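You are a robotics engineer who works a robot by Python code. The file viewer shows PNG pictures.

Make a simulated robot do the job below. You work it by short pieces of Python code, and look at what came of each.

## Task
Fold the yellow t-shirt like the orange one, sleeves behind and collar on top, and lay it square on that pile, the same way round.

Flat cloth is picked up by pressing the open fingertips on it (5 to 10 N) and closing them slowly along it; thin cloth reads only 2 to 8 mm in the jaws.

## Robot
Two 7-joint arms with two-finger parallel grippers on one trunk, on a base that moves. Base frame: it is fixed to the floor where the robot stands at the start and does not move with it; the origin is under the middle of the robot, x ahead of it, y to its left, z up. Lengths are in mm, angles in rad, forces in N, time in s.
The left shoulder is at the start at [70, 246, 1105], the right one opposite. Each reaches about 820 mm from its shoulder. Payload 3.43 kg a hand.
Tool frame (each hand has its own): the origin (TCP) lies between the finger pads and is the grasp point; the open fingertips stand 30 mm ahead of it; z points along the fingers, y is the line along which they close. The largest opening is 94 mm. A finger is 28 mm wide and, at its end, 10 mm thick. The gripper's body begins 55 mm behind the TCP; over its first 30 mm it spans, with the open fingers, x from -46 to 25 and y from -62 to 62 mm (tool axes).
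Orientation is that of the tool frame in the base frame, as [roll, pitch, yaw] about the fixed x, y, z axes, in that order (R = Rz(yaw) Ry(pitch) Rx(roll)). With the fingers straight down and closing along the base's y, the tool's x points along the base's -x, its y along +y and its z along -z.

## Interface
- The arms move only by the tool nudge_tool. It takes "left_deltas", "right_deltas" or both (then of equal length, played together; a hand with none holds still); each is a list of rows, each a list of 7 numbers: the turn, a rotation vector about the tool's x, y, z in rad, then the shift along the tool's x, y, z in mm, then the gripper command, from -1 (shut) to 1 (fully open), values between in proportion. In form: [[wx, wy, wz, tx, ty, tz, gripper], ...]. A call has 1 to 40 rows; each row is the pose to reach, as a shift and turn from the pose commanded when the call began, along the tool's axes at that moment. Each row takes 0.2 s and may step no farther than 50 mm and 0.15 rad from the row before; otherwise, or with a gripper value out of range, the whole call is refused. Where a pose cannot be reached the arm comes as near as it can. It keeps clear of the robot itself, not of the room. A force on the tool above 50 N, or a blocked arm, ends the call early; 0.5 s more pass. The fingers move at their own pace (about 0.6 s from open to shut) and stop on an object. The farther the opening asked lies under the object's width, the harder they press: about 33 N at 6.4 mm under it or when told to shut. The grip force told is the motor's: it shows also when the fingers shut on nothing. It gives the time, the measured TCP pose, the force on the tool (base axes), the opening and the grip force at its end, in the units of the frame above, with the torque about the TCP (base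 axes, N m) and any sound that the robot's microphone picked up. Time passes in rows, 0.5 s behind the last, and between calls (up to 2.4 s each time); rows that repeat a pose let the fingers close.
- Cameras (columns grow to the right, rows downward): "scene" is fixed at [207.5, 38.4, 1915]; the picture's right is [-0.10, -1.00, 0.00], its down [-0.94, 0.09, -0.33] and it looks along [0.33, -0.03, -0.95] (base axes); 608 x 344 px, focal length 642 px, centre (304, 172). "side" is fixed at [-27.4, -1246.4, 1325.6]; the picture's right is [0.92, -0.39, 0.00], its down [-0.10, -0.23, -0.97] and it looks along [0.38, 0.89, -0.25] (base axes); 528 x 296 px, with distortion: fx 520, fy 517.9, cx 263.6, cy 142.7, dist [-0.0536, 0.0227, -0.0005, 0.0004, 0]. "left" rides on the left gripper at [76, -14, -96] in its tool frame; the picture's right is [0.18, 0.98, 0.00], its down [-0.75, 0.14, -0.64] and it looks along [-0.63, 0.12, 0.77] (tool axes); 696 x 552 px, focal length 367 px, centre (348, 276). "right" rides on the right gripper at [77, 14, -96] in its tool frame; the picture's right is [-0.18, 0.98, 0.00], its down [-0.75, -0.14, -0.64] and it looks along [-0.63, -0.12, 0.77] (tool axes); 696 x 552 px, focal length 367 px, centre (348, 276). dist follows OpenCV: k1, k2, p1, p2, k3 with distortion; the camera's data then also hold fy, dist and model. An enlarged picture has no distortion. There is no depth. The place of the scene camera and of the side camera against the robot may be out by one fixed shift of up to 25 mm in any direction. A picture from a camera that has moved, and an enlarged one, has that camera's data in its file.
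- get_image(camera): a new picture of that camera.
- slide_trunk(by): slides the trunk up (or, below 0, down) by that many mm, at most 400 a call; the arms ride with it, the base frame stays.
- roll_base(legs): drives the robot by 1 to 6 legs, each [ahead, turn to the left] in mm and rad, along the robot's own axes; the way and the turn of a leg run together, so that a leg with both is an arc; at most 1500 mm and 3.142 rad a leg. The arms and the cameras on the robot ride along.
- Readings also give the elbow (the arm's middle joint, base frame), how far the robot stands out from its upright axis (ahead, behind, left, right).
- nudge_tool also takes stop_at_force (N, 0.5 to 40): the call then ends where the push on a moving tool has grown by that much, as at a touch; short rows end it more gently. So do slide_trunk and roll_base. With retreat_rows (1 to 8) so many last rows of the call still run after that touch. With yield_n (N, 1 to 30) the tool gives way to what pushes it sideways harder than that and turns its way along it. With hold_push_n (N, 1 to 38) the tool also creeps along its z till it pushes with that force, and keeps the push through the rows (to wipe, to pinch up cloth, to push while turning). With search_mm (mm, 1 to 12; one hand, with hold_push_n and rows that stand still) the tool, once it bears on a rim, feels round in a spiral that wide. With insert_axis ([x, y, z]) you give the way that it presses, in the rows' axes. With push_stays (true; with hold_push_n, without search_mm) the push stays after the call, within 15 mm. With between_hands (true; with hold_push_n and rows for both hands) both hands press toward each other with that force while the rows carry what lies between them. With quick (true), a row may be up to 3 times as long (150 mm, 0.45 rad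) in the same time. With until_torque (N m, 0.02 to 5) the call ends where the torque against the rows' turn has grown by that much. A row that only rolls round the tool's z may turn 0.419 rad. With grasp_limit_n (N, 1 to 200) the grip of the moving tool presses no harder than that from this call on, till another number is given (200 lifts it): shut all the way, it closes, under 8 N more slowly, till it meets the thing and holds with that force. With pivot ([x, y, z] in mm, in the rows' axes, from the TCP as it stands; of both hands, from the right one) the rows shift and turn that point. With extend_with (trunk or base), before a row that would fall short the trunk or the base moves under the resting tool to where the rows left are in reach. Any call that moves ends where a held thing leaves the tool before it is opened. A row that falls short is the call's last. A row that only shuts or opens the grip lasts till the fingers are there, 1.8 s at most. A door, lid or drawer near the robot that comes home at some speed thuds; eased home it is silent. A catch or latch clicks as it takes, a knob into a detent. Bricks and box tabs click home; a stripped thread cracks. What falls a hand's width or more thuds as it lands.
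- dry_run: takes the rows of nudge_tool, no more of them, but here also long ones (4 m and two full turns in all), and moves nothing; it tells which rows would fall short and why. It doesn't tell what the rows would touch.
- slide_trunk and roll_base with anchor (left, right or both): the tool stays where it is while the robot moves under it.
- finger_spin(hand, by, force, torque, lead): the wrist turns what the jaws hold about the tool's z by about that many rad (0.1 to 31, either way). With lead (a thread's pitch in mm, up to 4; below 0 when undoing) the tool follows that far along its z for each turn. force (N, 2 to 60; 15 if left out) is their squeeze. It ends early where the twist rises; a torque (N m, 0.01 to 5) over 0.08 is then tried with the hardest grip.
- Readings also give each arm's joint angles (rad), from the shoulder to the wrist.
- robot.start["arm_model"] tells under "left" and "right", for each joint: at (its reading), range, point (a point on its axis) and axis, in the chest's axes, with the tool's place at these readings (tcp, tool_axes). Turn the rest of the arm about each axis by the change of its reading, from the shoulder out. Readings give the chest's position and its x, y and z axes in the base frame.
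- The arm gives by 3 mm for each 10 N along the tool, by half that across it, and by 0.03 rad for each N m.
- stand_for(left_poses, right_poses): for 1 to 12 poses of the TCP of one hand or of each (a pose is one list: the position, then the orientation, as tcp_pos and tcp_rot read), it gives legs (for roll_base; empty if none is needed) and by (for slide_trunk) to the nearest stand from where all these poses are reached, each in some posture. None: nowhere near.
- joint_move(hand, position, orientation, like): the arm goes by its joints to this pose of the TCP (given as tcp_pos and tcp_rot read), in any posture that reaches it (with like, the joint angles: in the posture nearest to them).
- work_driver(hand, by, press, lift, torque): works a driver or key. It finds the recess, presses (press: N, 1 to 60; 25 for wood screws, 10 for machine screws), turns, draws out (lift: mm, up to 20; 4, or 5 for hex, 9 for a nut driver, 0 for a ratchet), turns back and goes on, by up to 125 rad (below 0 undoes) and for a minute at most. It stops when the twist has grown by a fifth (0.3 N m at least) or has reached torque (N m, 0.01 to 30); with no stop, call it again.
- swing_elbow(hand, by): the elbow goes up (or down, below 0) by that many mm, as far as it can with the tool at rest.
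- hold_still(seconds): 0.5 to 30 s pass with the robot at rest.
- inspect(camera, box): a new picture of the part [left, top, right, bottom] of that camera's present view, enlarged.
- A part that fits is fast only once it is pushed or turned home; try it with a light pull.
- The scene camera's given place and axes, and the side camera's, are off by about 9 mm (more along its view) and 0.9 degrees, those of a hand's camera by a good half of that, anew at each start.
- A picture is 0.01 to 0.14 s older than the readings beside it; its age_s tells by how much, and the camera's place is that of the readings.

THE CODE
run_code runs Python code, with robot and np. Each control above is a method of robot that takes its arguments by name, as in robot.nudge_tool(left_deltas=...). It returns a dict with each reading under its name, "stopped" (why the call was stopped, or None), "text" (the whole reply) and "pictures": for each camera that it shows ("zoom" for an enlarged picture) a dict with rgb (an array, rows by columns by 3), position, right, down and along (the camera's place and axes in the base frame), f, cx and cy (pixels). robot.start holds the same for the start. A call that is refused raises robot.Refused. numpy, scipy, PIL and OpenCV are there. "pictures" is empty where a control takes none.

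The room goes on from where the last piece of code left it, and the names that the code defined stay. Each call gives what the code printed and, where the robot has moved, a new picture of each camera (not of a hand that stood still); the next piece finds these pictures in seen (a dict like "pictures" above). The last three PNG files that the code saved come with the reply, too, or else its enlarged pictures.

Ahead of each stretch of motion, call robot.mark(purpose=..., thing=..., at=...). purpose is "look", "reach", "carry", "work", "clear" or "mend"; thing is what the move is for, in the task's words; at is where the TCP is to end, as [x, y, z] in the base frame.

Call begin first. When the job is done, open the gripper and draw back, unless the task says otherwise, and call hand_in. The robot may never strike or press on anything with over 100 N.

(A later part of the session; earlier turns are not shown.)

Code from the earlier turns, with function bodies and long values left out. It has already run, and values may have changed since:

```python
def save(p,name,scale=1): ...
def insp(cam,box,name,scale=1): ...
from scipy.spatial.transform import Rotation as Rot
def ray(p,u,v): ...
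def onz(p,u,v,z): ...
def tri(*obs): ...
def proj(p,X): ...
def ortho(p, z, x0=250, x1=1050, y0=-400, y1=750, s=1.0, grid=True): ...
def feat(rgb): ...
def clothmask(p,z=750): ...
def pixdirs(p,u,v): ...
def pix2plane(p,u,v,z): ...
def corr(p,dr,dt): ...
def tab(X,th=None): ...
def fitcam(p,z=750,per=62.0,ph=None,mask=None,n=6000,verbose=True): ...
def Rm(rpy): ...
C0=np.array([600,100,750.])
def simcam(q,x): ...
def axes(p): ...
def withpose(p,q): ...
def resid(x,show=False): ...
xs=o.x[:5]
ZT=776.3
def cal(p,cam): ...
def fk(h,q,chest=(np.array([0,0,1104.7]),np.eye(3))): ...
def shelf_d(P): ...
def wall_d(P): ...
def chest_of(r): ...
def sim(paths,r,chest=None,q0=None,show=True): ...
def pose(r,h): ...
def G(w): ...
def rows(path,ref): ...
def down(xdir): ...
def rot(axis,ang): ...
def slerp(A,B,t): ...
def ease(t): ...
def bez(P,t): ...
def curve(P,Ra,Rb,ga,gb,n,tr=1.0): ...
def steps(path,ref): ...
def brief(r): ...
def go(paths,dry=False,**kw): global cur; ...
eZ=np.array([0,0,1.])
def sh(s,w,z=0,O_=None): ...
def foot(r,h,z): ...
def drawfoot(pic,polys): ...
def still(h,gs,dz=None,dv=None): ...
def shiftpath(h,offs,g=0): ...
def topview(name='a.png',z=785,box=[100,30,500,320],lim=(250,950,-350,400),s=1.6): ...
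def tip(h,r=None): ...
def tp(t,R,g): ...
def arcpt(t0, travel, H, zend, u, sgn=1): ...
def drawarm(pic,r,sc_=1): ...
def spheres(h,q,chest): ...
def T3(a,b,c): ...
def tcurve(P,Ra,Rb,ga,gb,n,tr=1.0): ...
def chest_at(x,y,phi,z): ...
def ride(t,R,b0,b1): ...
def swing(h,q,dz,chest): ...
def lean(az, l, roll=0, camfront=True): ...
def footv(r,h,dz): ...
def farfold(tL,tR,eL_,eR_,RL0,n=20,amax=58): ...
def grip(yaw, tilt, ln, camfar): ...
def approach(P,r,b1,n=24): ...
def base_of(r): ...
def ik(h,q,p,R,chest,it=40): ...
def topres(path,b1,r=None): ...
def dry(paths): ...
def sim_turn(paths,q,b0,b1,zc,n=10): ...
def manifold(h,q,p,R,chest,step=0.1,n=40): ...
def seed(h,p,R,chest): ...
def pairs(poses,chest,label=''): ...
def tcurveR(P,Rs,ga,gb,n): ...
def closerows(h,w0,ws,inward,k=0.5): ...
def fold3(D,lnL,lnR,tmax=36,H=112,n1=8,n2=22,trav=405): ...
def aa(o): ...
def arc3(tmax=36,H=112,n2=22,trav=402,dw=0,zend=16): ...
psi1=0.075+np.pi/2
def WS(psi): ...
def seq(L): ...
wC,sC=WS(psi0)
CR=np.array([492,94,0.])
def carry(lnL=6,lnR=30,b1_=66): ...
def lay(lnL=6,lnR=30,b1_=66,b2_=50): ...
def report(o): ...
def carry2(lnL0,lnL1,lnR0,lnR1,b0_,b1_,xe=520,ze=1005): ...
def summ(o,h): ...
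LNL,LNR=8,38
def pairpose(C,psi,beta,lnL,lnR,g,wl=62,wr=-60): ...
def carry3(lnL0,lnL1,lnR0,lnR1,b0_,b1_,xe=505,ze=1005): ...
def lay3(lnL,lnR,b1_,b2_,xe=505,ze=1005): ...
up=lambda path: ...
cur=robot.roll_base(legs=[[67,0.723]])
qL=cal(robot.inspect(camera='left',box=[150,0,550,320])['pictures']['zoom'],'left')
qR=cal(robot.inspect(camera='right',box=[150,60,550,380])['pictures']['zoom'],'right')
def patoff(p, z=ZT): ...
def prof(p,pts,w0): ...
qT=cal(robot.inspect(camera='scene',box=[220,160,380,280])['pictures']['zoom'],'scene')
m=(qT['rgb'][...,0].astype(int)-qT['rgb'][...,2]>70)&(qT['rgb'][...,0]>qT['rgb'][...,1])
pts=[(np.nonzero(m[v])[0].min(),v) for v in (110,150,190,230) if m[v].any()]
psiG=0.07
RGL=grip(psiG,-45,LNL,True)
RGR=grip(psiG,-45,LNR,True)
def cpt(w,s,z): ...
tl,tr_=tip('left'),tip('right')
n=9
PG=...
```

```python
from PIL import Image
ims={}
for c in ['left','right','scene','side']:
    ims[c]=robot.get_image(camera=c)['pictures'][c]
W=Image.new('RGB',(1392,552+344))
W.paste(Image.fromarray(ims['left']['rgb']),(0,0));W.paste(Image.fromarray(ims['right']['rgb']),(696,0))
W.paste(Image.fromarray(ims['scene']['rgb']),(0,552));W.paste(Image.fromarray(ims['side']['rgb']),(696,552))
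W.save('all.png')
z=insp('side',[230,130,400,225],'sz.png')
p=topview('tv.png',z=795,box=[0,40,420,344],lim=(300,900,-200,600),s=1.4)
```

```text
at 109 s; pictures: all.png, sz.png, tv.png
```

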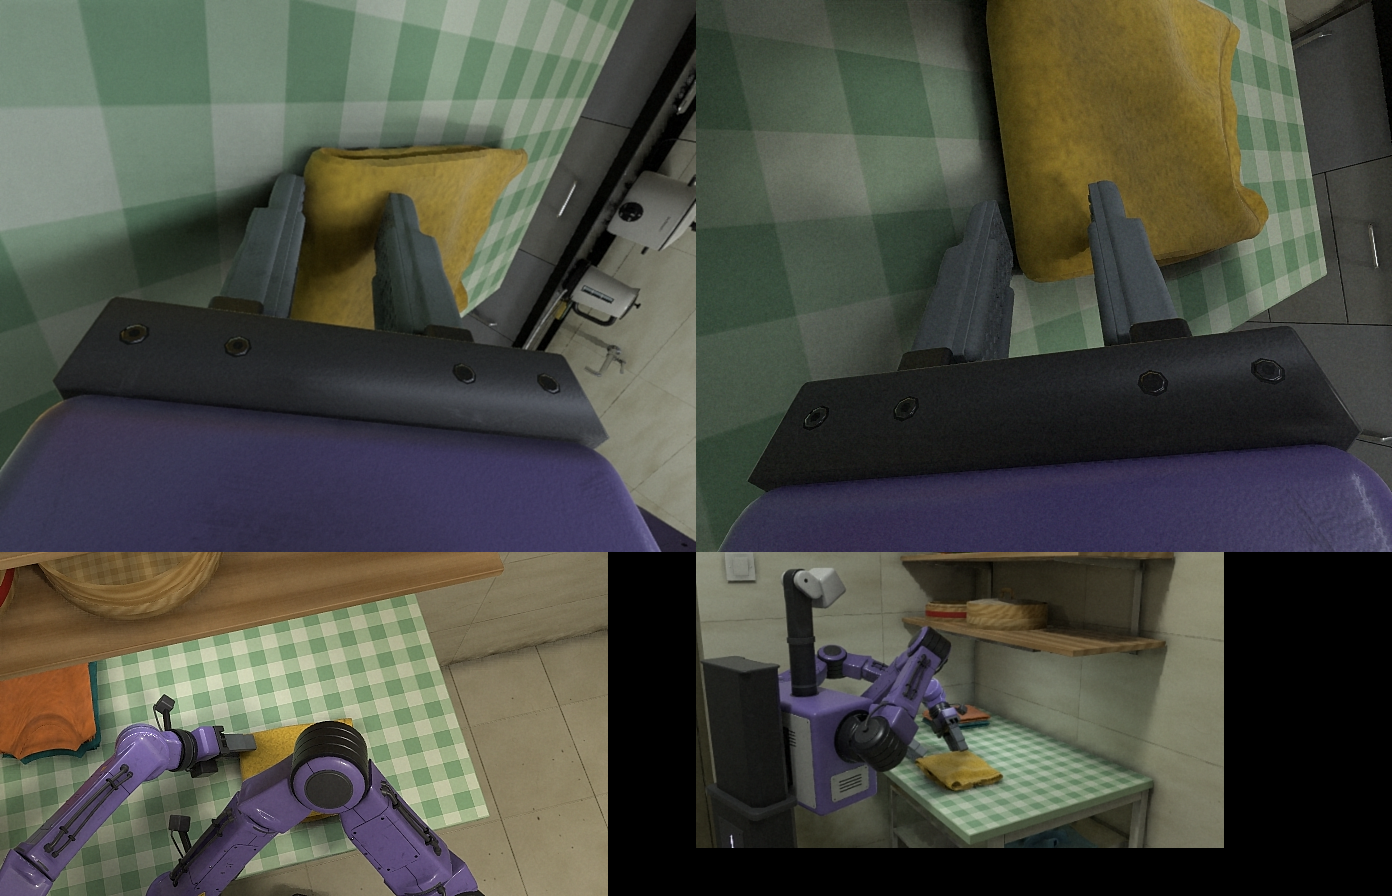

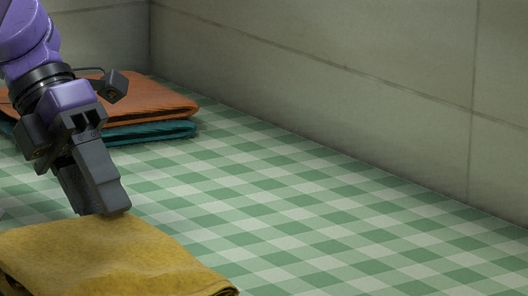

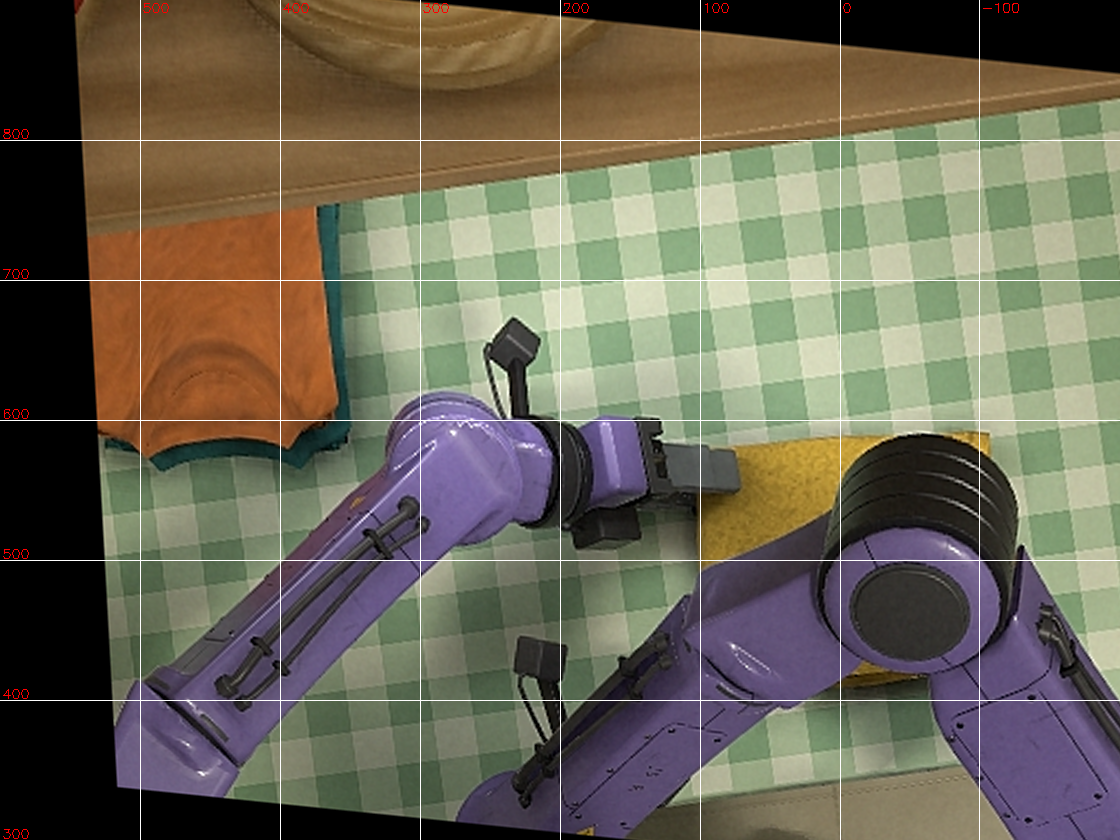

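```python
def wsz(p): d=p-CR; return np.array([d@wC,d@sC,p[2]]).round(1)
print(wsz(tip('left')),wsz(tip('right')))
offL=sC*4.2-eZ*2.6; offR=sC*4.8-eZ*3.0
wl,wr=wsz(tip('left'))[0],wsz(tip('right'))[0]
robot.mark(purpose='reach',thing='yellow t-shirt (crease)',at=[float(v) for v in tp(cpt(wl,21,793),RGL,0)[0]])
PL=[(16,801,33),(18,800.5,33),(17,798.5,27),(16,796.5,21),(16,796.5,21)]
PR=[(3,806,34),(7,805.5,34),(7,803.5,27),(6,801.5,21),(6,801.5,21)]
r=go({'left':[tp(cpt(wl,s,z)-offL,RGL,g) for s,z,g in PL],'right':[tp(cpt(wr,s,z)-offR,RGR,g) for s,z,g in PR]})
print(wsz(tip('left')),wsz(tip('right')))
a=insp('left',[200,100,560,385],'l.png');b=insp('right',[230,100,590,385],'r.png')
```

```text
[ 61.4  11.8 799.9] [-60.4  -2.  804.9]
stopped: None t 110.2
left tip [555.6  85.6 797.1] F [0.4, 0.2, -1.0] w 20.1 gf 0.3 elbow [247.0, 419.0, 1041.0] q [1.899, 0.244, 1.147, 1.51, -0.298, -0.817, -2.536]
   shelf 130 wall 71
right tip [433.4  80.7 802.4] F [-2.0, 1.5, -0.4] w 19.5 gf 0.3 elbow [411.0, -33.0, 1138.0] q [2.297, -0.11, 1.054, 2.016, 1.1, 2.234, 1.072]
   shelf 144 wall 309
[ 62.3  15.4 797.1] [-59.7   6.7 802.4]
at 110 s; pictures: scene, right, left, side, l.png, r.png
```

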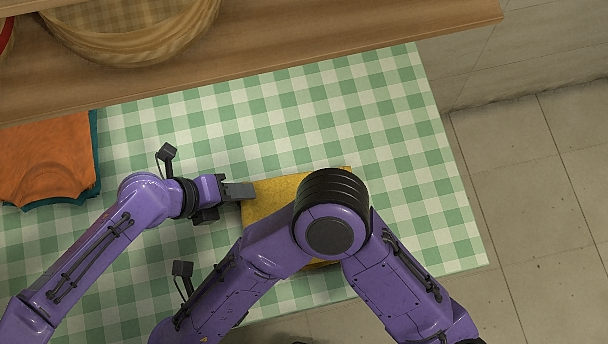

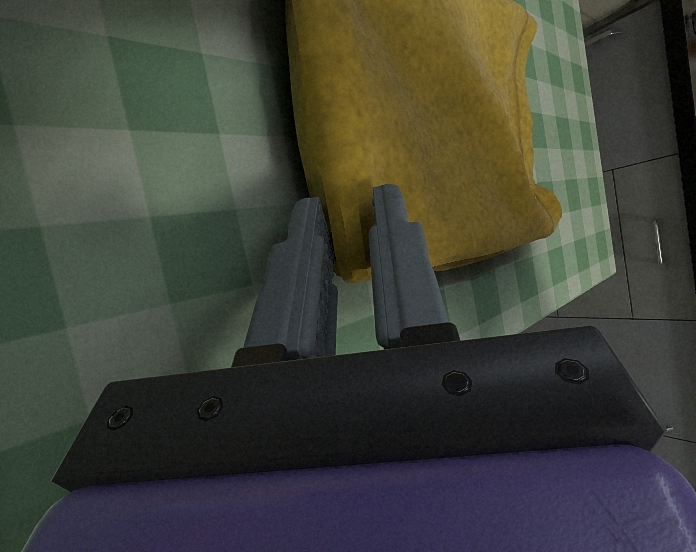

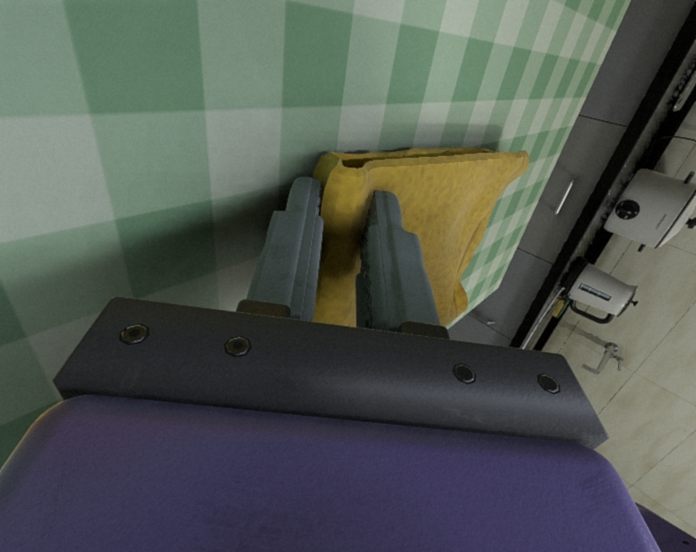

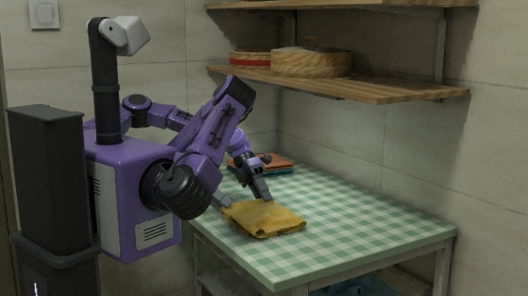

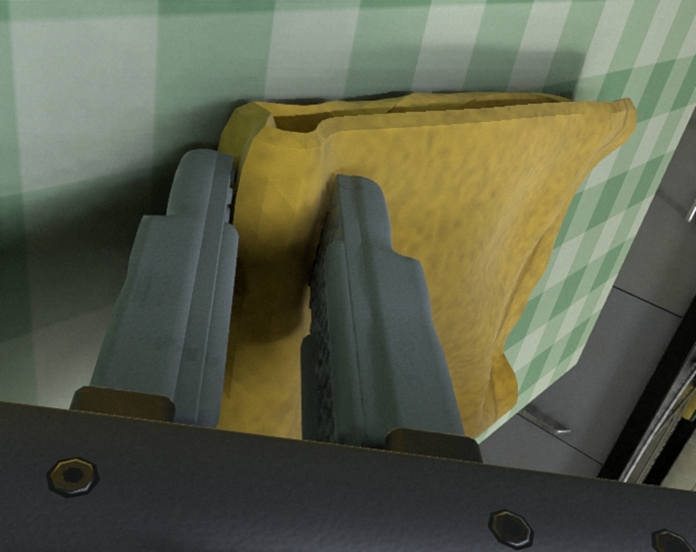

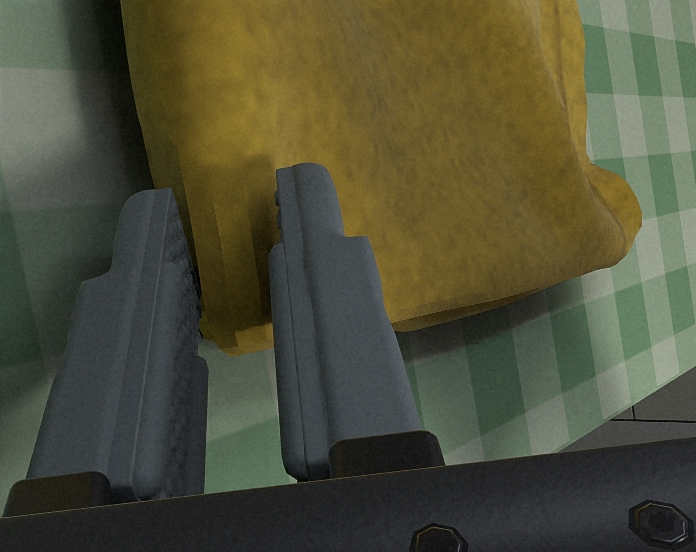

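```python
wl,wr=wsz(tip('left'))[0],wsz(tip('right'))[0]
PL=[(19,796.2,20),(20,794,13),(22,793.5,13),(23,792.5,13),(23,792.5,0),(23,792.5,0)]
PR=[(11,801,20),(12,799,13),(15,798.3,13),(16,797.8,13),(16,797.5,0),(16,797.5,0)]
r=go({'left':[tp(cpt(wl,s,z),RGL,g) for s,z,g in PL],'right':[tp(cpt(wr,s,z),RGR,g) for s,z,g in PR]})
print(wsz(tip('left')),wsz(tip('right')))
a=insp('left',[200,100,560,385],'l.png');b=insp('right',[230,100,590,385],'r.png');z=insp('side',[200,170,330,245],'sz.png')
```

```text
stopped: None t 116.8
left tip [555.5  77.8 793.8] F [-0.7, 2.4, 2.0] w 7.5 gf 17.4 elbow [250.0, 415.0, 1039.0] q [1.894, 0.225, 1.147, 1.506, -0.304, -0.799, -2.532]
   shelf 133 wall 75
right tip [433.4  71.1 797.3] F [-1.8, 2.4, 1.7] w 8.1 gf 14.3 elbow [418.0, -39.0, 1136.0] q [2.286, -0.084, 1.051, 2.063, 1.08, 2.222, 1.121]
   shelf 139 wall 321
[ 61.4  23.1 793.8] [-60.8  16.4 797.3]
at 117 s; pictures: scene, right, left, side, l.png, r.png, sz.png
```

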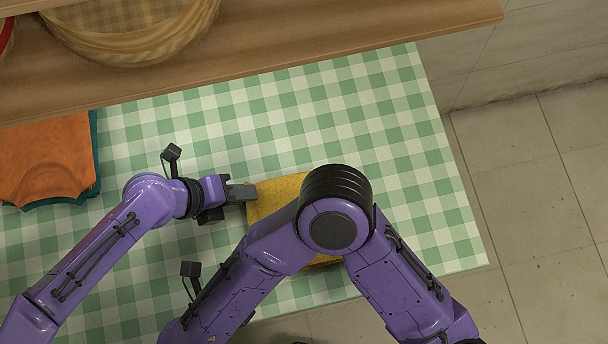

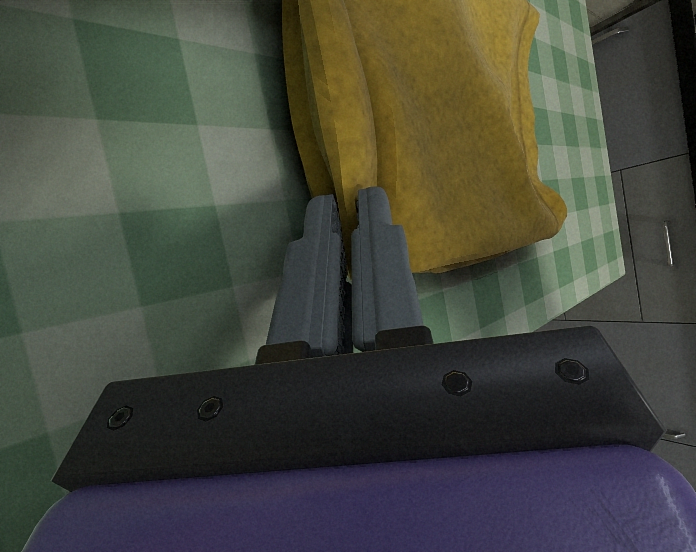

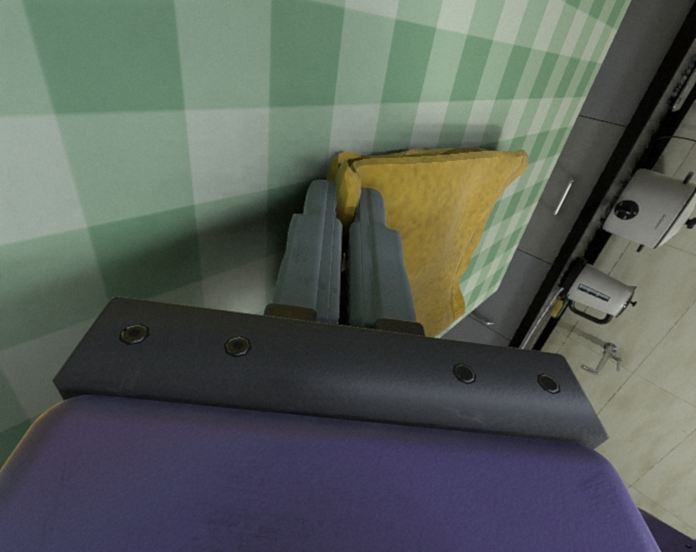

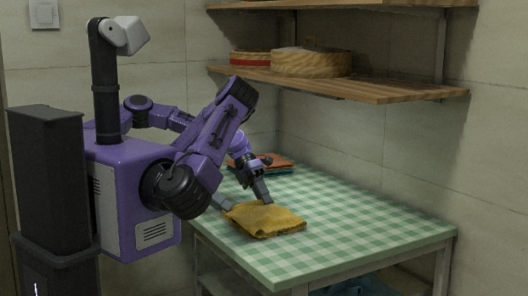

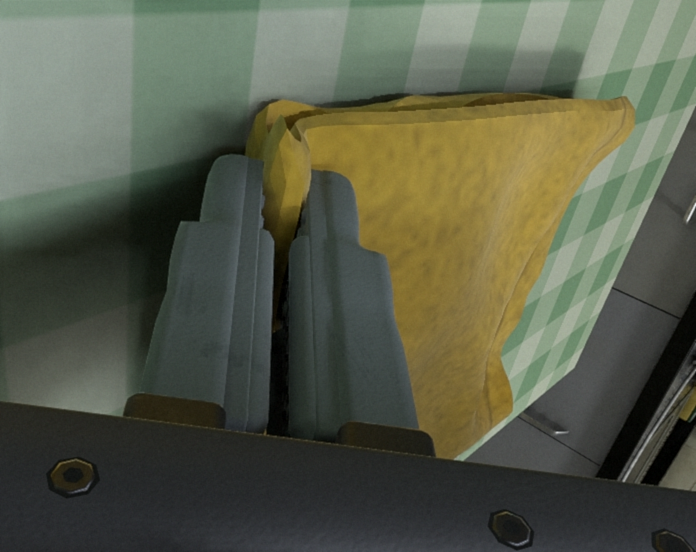

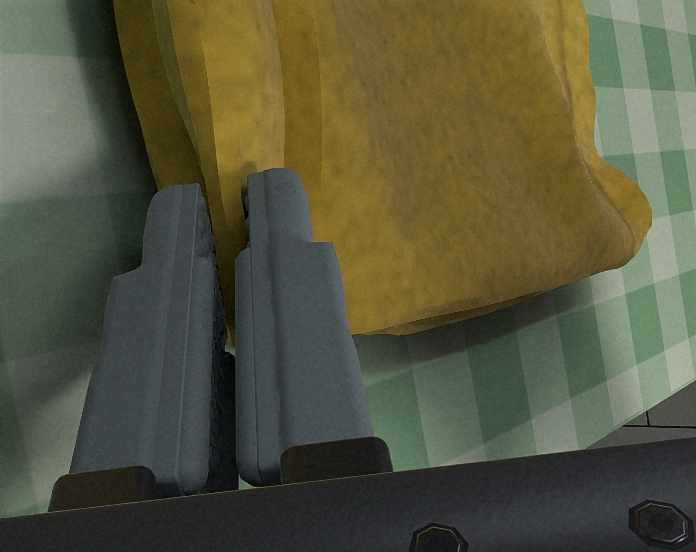

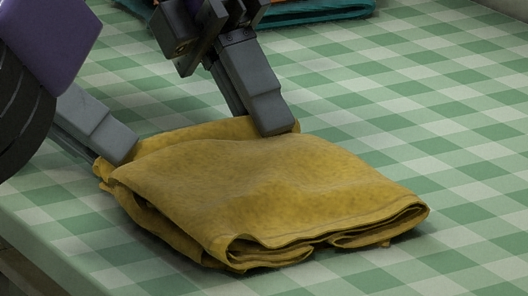

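```python
psi0=0.062
C0_=tip('left')-62*WS(psi0)[0]
print(C0_, pairpose(C0_,psi0,45,LNL,LNR,0)['right'][0]-pose(cur,'right')[0])
Lc=carry3(LNL,10,LNR,40,45,38);Ll=lay3(10,40,38,50)
o=sim(seq(Lc+Ll),cur);report(o)
for i,x in enumerate(Lc+Ll):
    t=(x['left'][0]+30*x['left'][1][:,2]+x['right'][0]+30*x['right'][1][:,2])/2
    print(i,t.round(), o['left'][i][4][4,:3].round(), o['right'][i][4][4,:3].round())
print([steps(seq(Lc)[h],pose(cur,h)) for h in ('left','right')])
dry(seq(Lc+Ll))
```

```text
[493.65125652  73.93885653 793.84758715] [ 0.49644044 -0.73904337  1.56381958]
left maxerr 0.1 shelf 26 (row 27) wall 16 q [ 1.97  0.18  0.72  0.81 -0.91 -0.59 -1.16] elbow [ 249.  410. 1051.]
right maxerr 0.2 shelf 32 (row 26) wall 217 q [ 1.75  0.14  1.31  0.97  1.07  0.62 -0.5 ] elbow [ 500.  -67. 1003.]
arm-arm 41 (row 0)
   left err [] 
     shelf [124, 115, 109, 106, 105, 107, 111, 109, 103, 101, 102, 105, 102, 100, 97, 94, 90, 86, 82, 78, 73, 67, 62, 59, 47, 37, 29, 26, 27, 33, 43, 51, 48, 45, 44, 47, 53, 57] 
     wall [76, 74, 68, 62, 57, 54, 51, 50, 50, 51, 54, 59, 65, 57, 45, 39, 36, 35, 36, 39, 40, 35, 31, 23, 21, 19, 18, 17, 16, 16, 16, 16, 17, 18, 19, 20, 21, 22] 
     q56 [(-0.3, -0.8), (-0.3, -0.7), (-0.3, -0.6), (-0.3, -0.6), (-0.3, -0.6), (-0.6, -0.8), (-0.7, -0.9), (-0.7, -1.0), (-0.8, -0.9), (-0.9, -0.7), (-1.0, -0.6), (-1.0, -0.5), (-1.0, -0.5)]
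   right err [] 
     shelf [143, 147, 153, 161, 169, 178, 185, 190, 193, 192, 189, 182, 173, 162, 151, 139, 127, 112, 94, 77, 66, 60, 56, 52, 42, 35, 32, 33, 38, 47, 51, 50, 53, 56, 61, 68, 76, 84] 
     wall  
     q56 [(1.1, 2.2), (1.1, 2.2), (1.1, 2.2), (1.1, 2.0), (1.0, 1.8), (1.0, 1.6), (1.0, 1.3), (1.1, 1.2), (1.1, 1.1), (1.0, 1.0), (0.9, 0.9), (0.8, 0.8), (1.0, 0.7)]
   aa [41, 41, 43, 45, 47, 47, 47, 47, 46, 46, 46, 46, 46, 46, 46, 46, 46, 45, 45, 45, 45, 45, 45, 45, 45, 45, 45, 45, 45, 45, 45, 45, 45, 45, 45, 45, 45, 45]
0 [492.  74. 806.] [ 247.  415. 1046.] [ 414.  -44. 1144.]
1 [489.  74. 818.] [ 243.  416. 1054.] [ 410.  -49. 1152.]
2 [485.  76. 832.] [ 232.  421. 1071.] [ 405.  -60. 1163.]
3 [482.  81. 847.] [ 219.  425. 1089.] [ 400.  -72. 1174.]
4 [478.  87. 863.] [ 202.  427. 1108.] [ 394.  -86. 1184.]
5 [474.  96. 879.] [ 184.  429. 1128.] [ 389. -100. 1194.]
6 [471. 108. 896.] [ 163.  429. 1146.] [ 384. -115. 1201.]
7 [468. 122. 912.] [ 140.  427. 1163.] [ 382. -129. 1207.]
8 [466. 138. 928.] [ 117.  424. 1177.] [ 381. -143. 1209.]
9 [464. 157. 943.] [  95.  419. 1189.] [ 383. -155. 1210.]
10 [464. 177. 956.] [  74.  413. 1199.] [ 388. -164. 1208.]
11 [464. 199. 968.] [  56.  407. 1207.] [ 395. -172. 1204.]
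12 [466. 222. 978.] [  42.  399. 1213.] [ 403. -177. 1198.]
13 [468. 245. 986.] [  32.  405. 1210.] [ 414. -180. 1191.]
14 [471. 268. 993.] [  26.  416. 1204.] [ 425. -181. 1182.]
15 [475. 291. 998.] [  21.  422. 1200.] [ 436. -180. 1173.]
16 [ 479.  313. 1002.] [  19.  425. 1198.] [ 446. -177. 1162.]
17 [ 484.  334. 1004.] [  19.  426. 1197.] [ 456. -173. 1151.]
18 [ 488.  353. 1006.] [  20.  425. 1198.] [ 465. -168. 1141.]
19 [ 492.  371. 1007.] [  22.  422. 1200.] [ 472. -161. 1130.]
20 [ 496.  386. 1007.] [  25.  421. 1200.] [ 475. -151. 1124.]
21 [ 500.  400. 1007.] [  29.  427. 1196.] [ 474. -139. 1123.]
22 [ 503.  412. 1007.] [  32.  431. 1193.] [ 473. -128. 1121.]
23 [ 505.  421. 1008.] [  35.  435. 1190.] [ 471. -119. 1120.]
24 [520. 425. 999.] [  47.  436. 1188.] [ 475. -117. 1114.]
25 [535. 429. 989.] [  59.  437. 1185.] [ 478. -115. 1108.]
26 [551. 432. 979.] [  72.  438. 1182.] [ 481. -113. 1101.]
27 [566. 435. 968.] [  86.  437. 1179.] [ 485. -111. 1094.]
28 [583. 438. 958.] [ 100.  437. 1174.] [ 488. -109. 1087.]
29 [599. 440. 947.] [ 115.  435. 1169.] [ 491. -107. 1079.]
30 [616. 442. 936.] [ 131.  433. 1163.] [ 494. -104. 1071.]
31 [633. 444. 925.] [ 147.  431. 1156.] [ 497. -102. 1062.]
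32 [650. 445. 914.] [ 163.  428. 1147.] [ 499.  -99. 1053.]
33 [668. 447. 904.] [ 180.  426. 1134.] [ 501.  -95. 1044.]
34 [686. 448. 894.] [ 197.  425. 1118.] [ 503.  -90. 1034.]
35 [705. 450. 884.] [ 214.  423. 1099.] [ 503.  -84. 1024.]
36 [725. 451. 875.] [ 231.  418. 1077.] [ 503.  -77. 1014.]
37 [745. 453. 867.] [ 249.  410. 1051.] [ 500.  -67. 1003.]
[(27.2, 0.098), (22.2, 0.098)]
every row is in reach
at 117 s; pictures: scene, side
```

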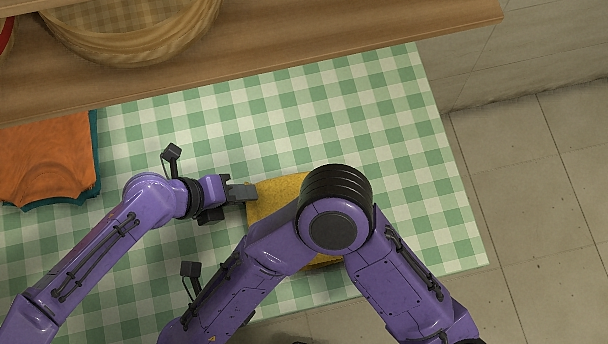

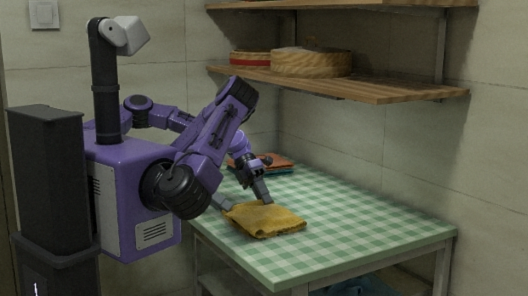

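```python
def carry4(P,lnL0=8,lnL1=10,lnR0=38,lnR1=40,b0_=45,b1_=38,n=25):
    L=[]
    for t in np.linspace(0,1,n)[1:]:
        e=ease(t)
        C=bez(P,e)
        L.append(pairpose(C,psi0+(psi1-psi0)*np.clip((e-0.05)/0.85,0,1),b0_+(b1_-b0_)*e,lnL0+(lnL1-lnL0)*e,lnR0+(lnR1-lnR0)*e,0))
    return L
def mid(x): return (x['left'][0]+30*x['left'][1][:,2]+x['right'][0]+30*x['right'][1][:,2])/2
for P in ([C0_,[470,45,930],[440,170,1060],[470,320,1055],[500,420,1020]],[C0_,[475,35,940],[450,150,1060],[470,320,1060],[495,420,1030]]):
    Lc=carry4(P)
    Ll=[pairpose(bez([P[-1],[560,441,960],[650,444,900],[745,452,865]],t),psi1,38+12*min(1,t*1.5),10,40,0) for t in np.linspace(0,1,15)[1:]]
    o=sim(seq(Lc+Ll),cur);report(o)
    print([tuple(mid(x).round()) for x in Lc[1::2]])
    print([steps(seq(Lc)[h],pose(cur,h)) for h in ('left','right')])
    dry(seq(Lc+Ll))
```

```text
left maxerr 0.1 shelf 30 (row 27) wall 15 q [ 1.95  0.2   0.77  0.81 -0.97 -0.61 -1.13] elbow [ 248.  413. 1047.]
right maxerr 0.2 shelf 34 (row 26) wall 216 q [ 1.74  0.14  1.31  0.97  1.06  0.62 -0.5 ] elbow [ 501.  -67. 1002.]
arm-arm 41 (row 1)
   left err [] 
     shelf [122, 109, 101, 95, 93, 96, 95, 84, 79, 81, 87, 96, 101, 102, 101, 99, 96, 92, 88, 84, 79, 73, 68, 63, 52, 42, 34, 30, 30, 35, 44, 56, 51, 47, 45, 47, 53, 58] 
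     wall [77, 76, 72, 68, 65, 62, 60, 59, 59, 60, 61, 64, 65, 51, 41, 34, 30, 29, 29, 31, 31, 26, 22, 19, 18, 18, 16, 16, 15, 15, 15, 16, 16, 17, 19, 20, 21, 22] 
     q56 [(-0.3, -0.8), (-0.3, -0.7), (-0.3, -0.7), (-0.3, -0.7), (-0.3, -0.8), (-0.6, -1.0), (-0.7, -1.1), (-0.7, -1.1), (-0.8, -1.0), (-0.9, -0.8), (-1.1, -0.6), (-1.1, -0.5), (-1.0, -0.6)]
   right err [] 
     shelf [143, 149, 156, 166, 177, 188, 198, 205, 208, 208, 204, 197, 188, 177, 164, 151, 134, 116, 98, 81, 69, 63, 58, 54, 45, 38, 34, 34, 39, 47, 55, 54, 55, 58, 62, 68, 76, 84] 
     wall  
     q56 [(1.1, 2.2), (1.1, 2.2), (1.1, 2.2), (1.1, 2.1), (1.1, 1.9), (1.0, 1.6), (1.1, 1.4), (1.1, 1.2), (1.1, 1.2), (1.0, 1.1), (0.9, 0.9), (0.8, 0.8), (1.0, 0.7)]
   aa [41, 41, 43, 45, 47, 47, 47, 47, 46, 46, 46, 46, 46, 46, 46, 46, 46, 45, 45, 45, 45, 45, 45, 45, 45, 45, 45, 45, 45, 45, 45, 45, 45, 45, 45, 45, 45, 45]
[(490.0, 70.0, 824.0), (483.0, 73.0, 861.0), (476.0, 85.0, 902.0), (469.0, 108.0, 943.0), (464.0, 143.0, 980.0), (463.0, 187.0, 1010.0), (465.0, 235.0, 1029.0), (470.0, 284.0, 1039.0), (478.0, 330.0, 1040.0), (486.0, 369.0, 1036.0), (494.0, 400.0, 1029.0), (500.0, 421.0, 1022.0)]
[(29.1, 0.098), (23.0, 0.098)]
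every row is in reach
left maxerr 0.1 shelf 29 (row 28) wall 15 q [ 1.95  0.2   0.78  0.81 -0.98 -0.62 -1.13] elbow [ 248.  414. 1046.]
right maxerr 0.2 shelf 32 (row 27) wall 216 q [ 1.74  0.14  1.31  0.97  1.06  0.62 -0.5 ] elbow [ 500.  -67. 1002.]
arm-arm 41 (row 1)
   left err [] 
     shelf [121, 107, 98, 92, 89, 91, 89, 78, 73, 75, 82, 92, 98, 99, 99, 98, 96, 93, 90, 87, 82, 77, 72, 68, 56, 44, 34, 29, 29, 33, 43, 55, 51, 47, 45, 47, 53, 58] 
     wall [78, 78, 75, 72, 70, 69, 67, 67, 67, 68, 69, 72, 74, 58, 46, 38, 33, 30, 28, 29, 29, 24, 20, 17, 15, 15, 16, 15, 15, 15, 15, 16, 16, 17, 19, 20, 21, 22] 
     q56 [(-0.3, -0.8), (-0.3, -0.7), (-0.3, -0.7), (-0.3, -0.7), (-0.3, -0.8), (-0.5, -1.0), (-0.7, -1.1), (-0.7, -1.1), (-0.8, -1.0), (-1.0, -0.8), (-1.1, -0.6), (-1.1, -0.5), (-1.0, -0.6)]
   right err [] 
     shelf [143, 149, 157, 167, 178, 190, 199, 206, 210, 209, 205, 199, 189, 178, 166, 151, 134, 117, 100, 83, 72, 67, 62, 59, 47, 38, 33, 32, 37, 45, 55, 53, 55, 57, 62, 68, 76, 84] 
     wall  
     q56 [(1.1, 2.2), (1.1, 2.2), (1.1, 2.2), (1.1, 2.1), (1.1, 1.9), (1.1, 1.6), (1.1, 1.4), (1.1, 1.2), (1.1, 1.2), (1.0, 1.1), (0.9, 0.9), (0.8, 0.8), (1.0, 0.7)]
   aa [41, 41, 43, 45, 47, 47, 47, 47, 46, 46, 46, 46, 46, 46, 46, 46, 46, 45, 45, 45, 45, 45, 45, 45, 45, 45, 45, 45, 45, 45, 45, 45, 45, 45, 45, 45, 45, 45]
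[(491.0, 68.0, 826.0), (485.0, 68.0, 864.0), (479.0, 77.0, 906.0), (474.0, 99.0, 947.0), (469.0, 133.0, 985.0), (467.0, 177.0, 1014.0), (468.0, 227.0, 1034.0), (472.0, 278.0, 1044.0), (477.0, 327.0, 1047.0), (484.0, 368.0, 1044.0), (490.0, 399.0, 1038.0), (495.0, 421.0, 1032.0)]
[(29.2, 0.098), (23.8, 0.098)]
every row is in reach
at 117 s; pictures: scene, side
```

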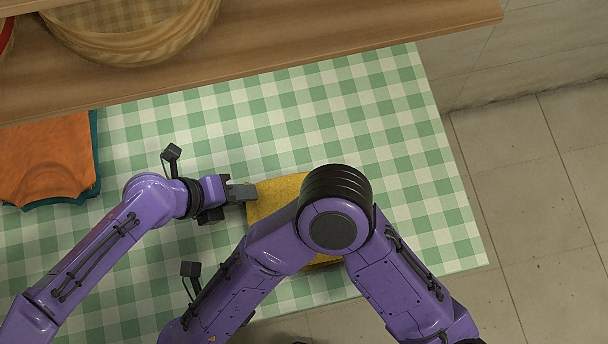

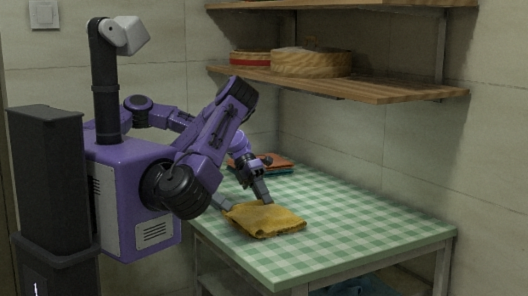

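```python
Pc=[C0_,[475,35,940],[450,150,1060],[470,320,1060],[495,420,1030]]
Lc=carry4(Pc,n=29)
print([tuple(mid(x).round()) for x in Lc])
robot.mark(purpose='carry',thing='yellow t-shirt',at=[float(v) for v in Ll[-1]['left'][0]])
r=go(seq(Lc[:16]))
z=insp('side',[170,90,330,240],'sz.png')
```

```text
[(493.0, 71.0, 808.0), (491.0, 69.0, 821.0), (489.0, 68.0, 836.0), (487.0, 67.0, 852.0), (485.0, 69.0, 870.0), (482.0, 72.0, 888.0), (479.0, 77.0, 906.0), (477.0, 85.0, 924.0), (474.0, 95.0, 942.0), (472.0, 107.0, 959.0), (470.0, 122.0, 975.0), (469.0, 138.0, 989.0), (468.0, 157.0, 1002.0), (467.0, 177.0, 1014.0), (467.0, 198.0, 1024.0), (468.0, 219.0, 1032.0), (469.0, 242.0, 1038.0), (471.0, 264.0, 1042.0), (472.0, 286.0, 1045.0), (475.0, 307.0, 1047.0), (477.0, 327.0, 1047.0), (480.0, 345.0, 1046.0), (483.0, 362.0, 1044.0), (485.0, 378.0, 1042.0), (488.0, 391.0, 1040.0), (491.0, 403.0, 1037.0), (493.0, 413.0, 1035.0), (495.0, 421.0, 1032.0)]
stopped: None t 120.7
left tip [ 497.3  270.7 1028.6] F [-0.6, 1.1, -0.6] w 7.2 gf 16.9 elbow [35.0, 409.0, 1207.0] q [2.906, 0.529, 0.75, 1.904, -0.428, -0.841, -1.395]
   shelf 100 wall 53
right tip [ 439.7  165.5 1033.6] F [0.3, 2.4, -1.4] w 7.2 gf 10.9 elbow [408.0, -208.0, 1194.0] q [2.609, 0.442, 1.468, 2.157, 1.025, 1.859, 0.218]
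   shelf 172 wall 353
at 121 s; pictures: scene, right, left, side, sz.png
```

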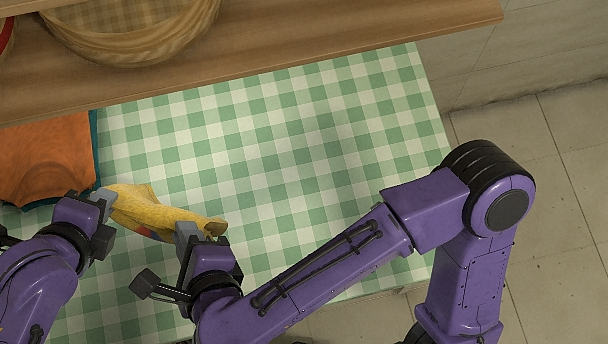

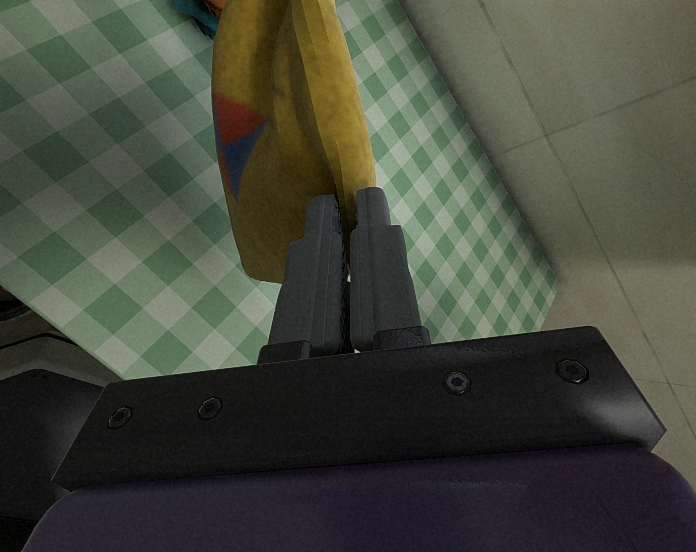

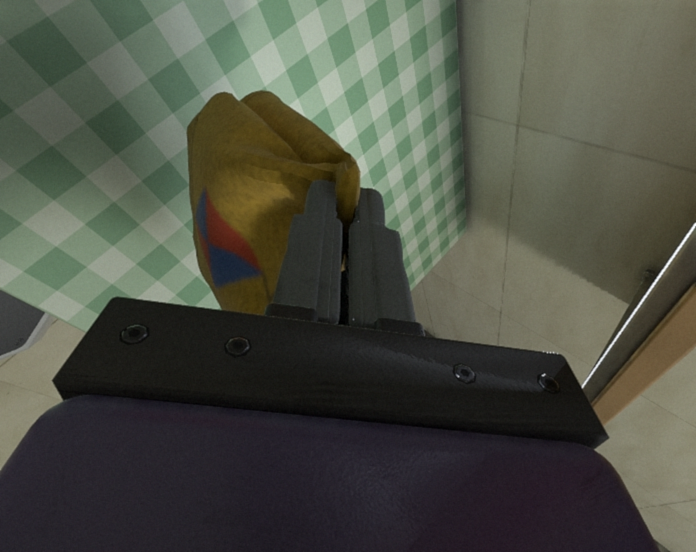

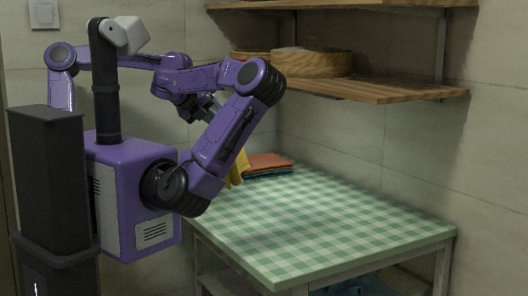

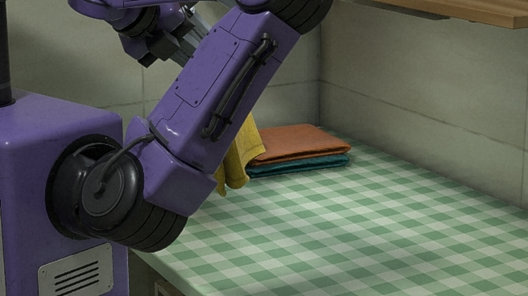

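```python
o=sim(seq(Lc[16:]+Ll),cur);report(o)
print(cur['text'])
z1=insp('scene',[60,140,280,270],'sc.png');z2=insp('side',[200,135,290,205],'sz.png')
```

```text
left maxerr 0.2 shelf 29 (row 16) wall 14 q [ 1.95  0.21  0.79  0.81 -0.99 -0.62 -1.12] elbow [ 248.  415. 1046.]
right maxerr 0.2 shelf 32 (row 15) wall 216 q [ 1.72  0.15  1.35  0.97  1.03  0.64 -0.52] elbow [502. -68. 997.]
arm-arm 45 (row 12)
   left err [] 
     shelf [99, 99, 97, 95, 93, 90, 88, 84, 80, 75, 72, 68, 56, 44, 34, 29, 29, 33, 43, 55, 51, 47, 45, 47, 53, 58] 
     wall [52, 43, 37, 32, 29, 29, 29, 30, 25, 21, 18, 15, 14, 14, 15, 15, 15, 15, 15, 16, 16, 17, 19, 20, 21, 22] 
     q56 [(-0.4, -0.9), (-0.6, -1.0), (-0.7, -1.1), (-0.7, -1.1), (-0.8, -1.0), (-1.0, -0.8), (-1.1, -0.6), (-1.2, -0.5), (-1.0, -0.6)]
   right err [] 
     shelf [162, 151, 141, 131, 117, 102, 88, 75, 70, 66, 62, 59, 47, 38, 33, 32, 37, 45, 55, 53, 55, 57, 62, 68, 77, 85] 
     wall  
     q56 [(1.0, 1.8), (1.0, 1.6), (1.1, 1.3), (1.1, 1.3), (1.0, 1.2), (0.9, 1.1), (0.8, 1.0), (0.8, 0.8), (0.9, 0.7)]
   aa [46, 46, 46, 45, 45, 45, 45, 45, 45, 45, 45, 45, 45, 45, 45, 45, 45, 45, 45, 45, 45, 45, 45, 45, 45, 45]
clock: 120.7
left_tcp_pos: [477.9, 275.8, 1050.9]
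left_tcp_rot: [2.417, -0.126, 1.173]
left_contact_force: [-0.6, 1.1, -0.6]
left_moment: [-0.13, -0.11, -0.11]
left_grip_width: 7.2
left_grasp_force: 16.9
left_joint angles: [2.906, 0.529, 0.75, 1.904, -0.428, -0.841, -1.395]
left_elbow: [35.0, 409.0, 1207.0]
right_tcp_pos: [417.1, 156.4, 1051.2]
right_tcp_rot: [2.299, -0.496, 1.553]
right_contact_force: [0.3, 2.4, -1.4]
right_moment: [-0.14, -0.14, -0.24]
right_grip_width: 7.2
right_grasp_force: 10.9
right_joint angles: [2.609, 0.442, 1.468, 2.157, 1.025, 1.859, 0.218]
right_elbow: [408.0, -208.0, 1194.0]
left joints allow a turn about the tool's z of: [2.094, -4.363]
right joints allow a turn about the tool's z of: [3.491, -3.316]
trunk travel left (down, up): [-540.0, 300.0]
robot x, y, heading: [62.1, 5.8, 0.457]
stands out: [520.0, 270.0, 450.0, 400.0]
chest position: [65.5, 6.0, 959.5]
chest axes: [[0.896, 0.444, -0.0001], [-0.444, 0.896, 0.0001], [0.0001, 0.0, 1.0]]
at 122 s; pictures: sc.png, sz.png
```

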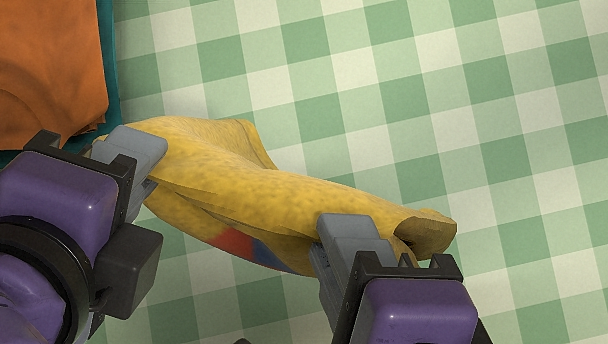

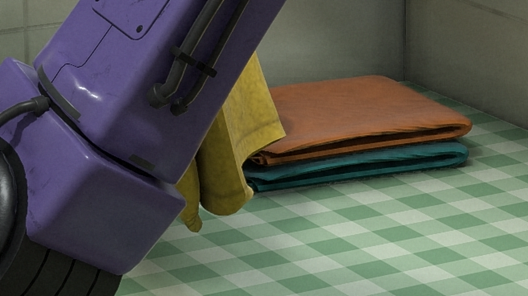

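```python
S=o['left'][12][4];d=wall_d(S[:,:3])-S[:,3]
for i in np.argsort(d)[:5]: print(i,S[i].round(),d[i].round())
```

```text
4 [  35.  449. 1179.   66.] 14.0
18 [ 400.  535. 1116.   24.] 19.0
5 [  69.  448. 1179.   50.] 36.0
6 [ 102.  447. 1179.   50.] 41.0
7 [ 136.  445. 1180.   50.] 47.0
at 122 s; pictures: none, as the robot has not moved
```

```python
def state():
    tl,tr_=tip('left'),tip('right');d=tl-tr_
    return (tl+tr_)/2,np.arctan2(d[1],d[0]),np.linalg.norm(d[:2]),d[2]
print(state())
e0=ease(16/28);ps_a=psi0+(psi1-psi0)*np.clip((e0-0.05)/0.85,0,1);Ca=bez(Pc,e0)
ba,lLa,lRa=45-7*e0,8+2*e0,38+2*e0
print(Ca,ps_a)
def carry5(P,n=14,lnL1=11,b1_=38):
    L=[]
    for t in np.linspace(0,1,n+1)[1:]:
        e=ease(t)
        L.append(pairpose(bez(P,e),ps_a+(psi1-ps_a)*min(1,e/0.8),ba+(b1_-ba)*e,lLa+(lnL1-lLa)*e,lRa+(40-lRa)*e,0))
    return L
for E in ([505,420,1015],[515,425,1008]):
    P=[Ca,[472,300,1055],[490,385,1045],E]
    Lc2=carry5(P)
    Ll=[pairpose(bez([E,[575,436,958],[650,441,900],[745,448.5,865]],t),psi1,38+12*min(1,t*1.5),11,40,0) for t in np.linspace(0,1,15)[1:]]
    o=sim(seq(Lc2+Ll),cur);report(o)
    print('elbow wall',[round(float((wall_d(l[4][:6,:3])-l[4][:6,3]).min())) for l in o['left']])
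    print([steps(seq(Lc2)[h],pose(cur,h)) for h in ('left','right')])
```

```text
(array([ 468.49123096,  218.10065587, 1031.12755901]), 1.0693363052503893, 119.96743293863173, -5.025134788578953)
[ 467.46775805  218.58352253 1029.15408639] 1.0661665272098666
left maxerr 0.2 shelf 26 (row 17) wall 22 q [ 1.99  0.17  0.69  0.83 -0.93 -0.58 -1.1 ] elbow [ 250.  406. 1055.]
right maxerr 0.2 shelf 30 (row 16) wall 220 q [ 1.72  0.16  1.35  0.99  1.01  0.64 -0.51] elbow [504. -72. 997.]
arm-arm 41 (row 13)
   left err [] 
     shelf [99, 98, 97, 95, 92, 89, 86, 82, 78, 74, 70, 65, 61, 58, 46, 35, 28, 26, 28, 35, 45, 52, 49, 46, 45, 48, 53, 57] 
     wall [52, 52, 46, 41, 37, 35, 33, 34, 36, 40, 40, 36, 30, 25, 24, 23, 22, 22, 22, 22, 22, 22, 23, 24, 25, 26, 27, 28] 
     q56 [(-0.4, -0.9), (-0.5, -0.9), (-0.6, -1.0), (-0.7, -1.0), (-0.7, -1.0), (-0.8, -0.9), (-0.9, -0.7), (-1.0, -0.5), (-1.0, -0.5), (-0.9, -0.6)]
   right err [] 
     shelf [168, 163, 156, 149, 140, 128, 113, 98, 84, 69, 60, 55, 52, 50, 40, 33, 30, 32, 38, 48, 52, 51, 54, 57, 62, 69, 77, 85] 
     wall  
     q56 [(1.0, 1.8), (1.0, 1.7), (1.0, 1.5), (1.1, 1.3), (1.1, 1.2), (1.0, 1.1), (0.9, 1.0), (0.8, 0.9), (0.8, 0.8), (1.0, 0.6)]
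   aa [46, 45, 45, 45, 44, 44, 44, 43, 43, 42, 42, 42, 42, 41, 41, 41, 41, 42, 42, 42, 42, 42, 42, 42, 42, 42, 42, 42]
elbow wall [52, 52, 46, 41, 37, 35, 33, 34, 36, 40, 40, 37, 35, 33, 34, 35, 36, 39, 42, 46, 50, 55, 60, 64, 66, 70, 76, 85]
[(19.6, 0.066), (19.7, 0.065)]
left maxerr 0.2 shelf 25 (row 17) wall 20 q [ 1.99  0.16  0.67  0.83 -0.91 -0.58 -1.11] elbow [ 251.  404. 1056.]
right maxerr 0.2 shelf 29 (row 16) wall 219 q [ 1.72  0.16  1.35  0.99  1.01  0.64 -0.51] elbow [504. -72. 997.]
arm-arm 41 (row 13)
   left err [] 
     shelf [99, 98, 97, 95, 92, 88, 84, 80, 75, 69, 63, 57, 52, 48, 38, 31, 26, 25, 28, 36, 46, 52, 49, 46, 45, 48, 53, 57] 
     wall [52, 52, 46, 41, 37, 35, 35, 37, 40, 44, 43, 33, 27, 22, 21, 21, 21, 20, 21, 21, 21, 22, 23, 24, 25, 26, 27, 28] 
     q56 [(-0.4, -0.9), (-0.5, -0.9), (-0.6, -1.0), (-0.7, -1.0), (-0.7, -1.0), (-0.8, -0.8), (-0.9, -0.7), (-1.0, -0.5), (-1.0, -0.5), (-0.9, -0.6)]
   right err [] 
     shelf [168, 163, 156, 149, 140, 127, 112, 96, 80, 65, 54, 48, 44, 41, 34, 30, 29, 33, 40, 49, 51, 51, 54, 57, 62, 69, 77, 85] 
     wall  
     q56 [(1.0, 1.8), (1.0, 1.7), (1.0, 1.5), (1.1, 1.3), (1.1, 1.2), (1.0, 1.1), (0.9, 1.0), (0.8, 0.9), (0.8, 0.8), (1.0, 0.6)]
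   aa [46, 45, 45, 45, 44, 44, 44, 43, 43, 42, 42, 42, 42, 41, 41, 41, 41, 42, 42, 42, 42, 42, 42, 42, 42, 42, 42, 42]
elbow wall [52, 52, 46, 41, 37, 35, 35, 37, 40, 44, 44, 41, 39, 37, 38, 39, 40, 43, 46, 50, 54, 59, 64, 68, 70, 73, 78, 87]
[(19.7, 0.066), (20.2, 0.065)]
at 122 s; pictures: none, as the robot has not moved
```

```python
E=[504,420,1019]
Lc2=carry5([Ca,[472,300,1055],[490,385,1045],E],n=12)
r=go(seq(Lc2))
print(state())
z1=insp('scene',[0,120,200,270],'sc.png');z2=insp('side',[180,110,310,205],'sz.png')
```

```text
stopped: None t 125.1
left tip [ 499.4  482.2 1019. ] F [-0.4, 0.1, 0.0] w 7.2 gf 16.2 elbow [40.0, 478.0, 1148.9] q [2.677, 0.778, 0.827, 1.716, -0.916, -1.269, -0.78]
   shelf 59 wall -14
right tip [ 507.9  360.7 1024.6] F [1.1, 2.5, -1.6] w 6.9 gf 10.3 elbow [474.0, -117.0, 1116.0] q [2.15, 0.258, 1.522, 1.609, 1.075, 1.222, -0.239]
   shelf 50 wall 224
(array([ 503.62877466,  421.46126368, 1021.80486664]), 1.640399203480365, 121.82547517761573, -5.534231005777883)
at 125 s; pictures: scene, right, left, side, sc.png, sz.png
```

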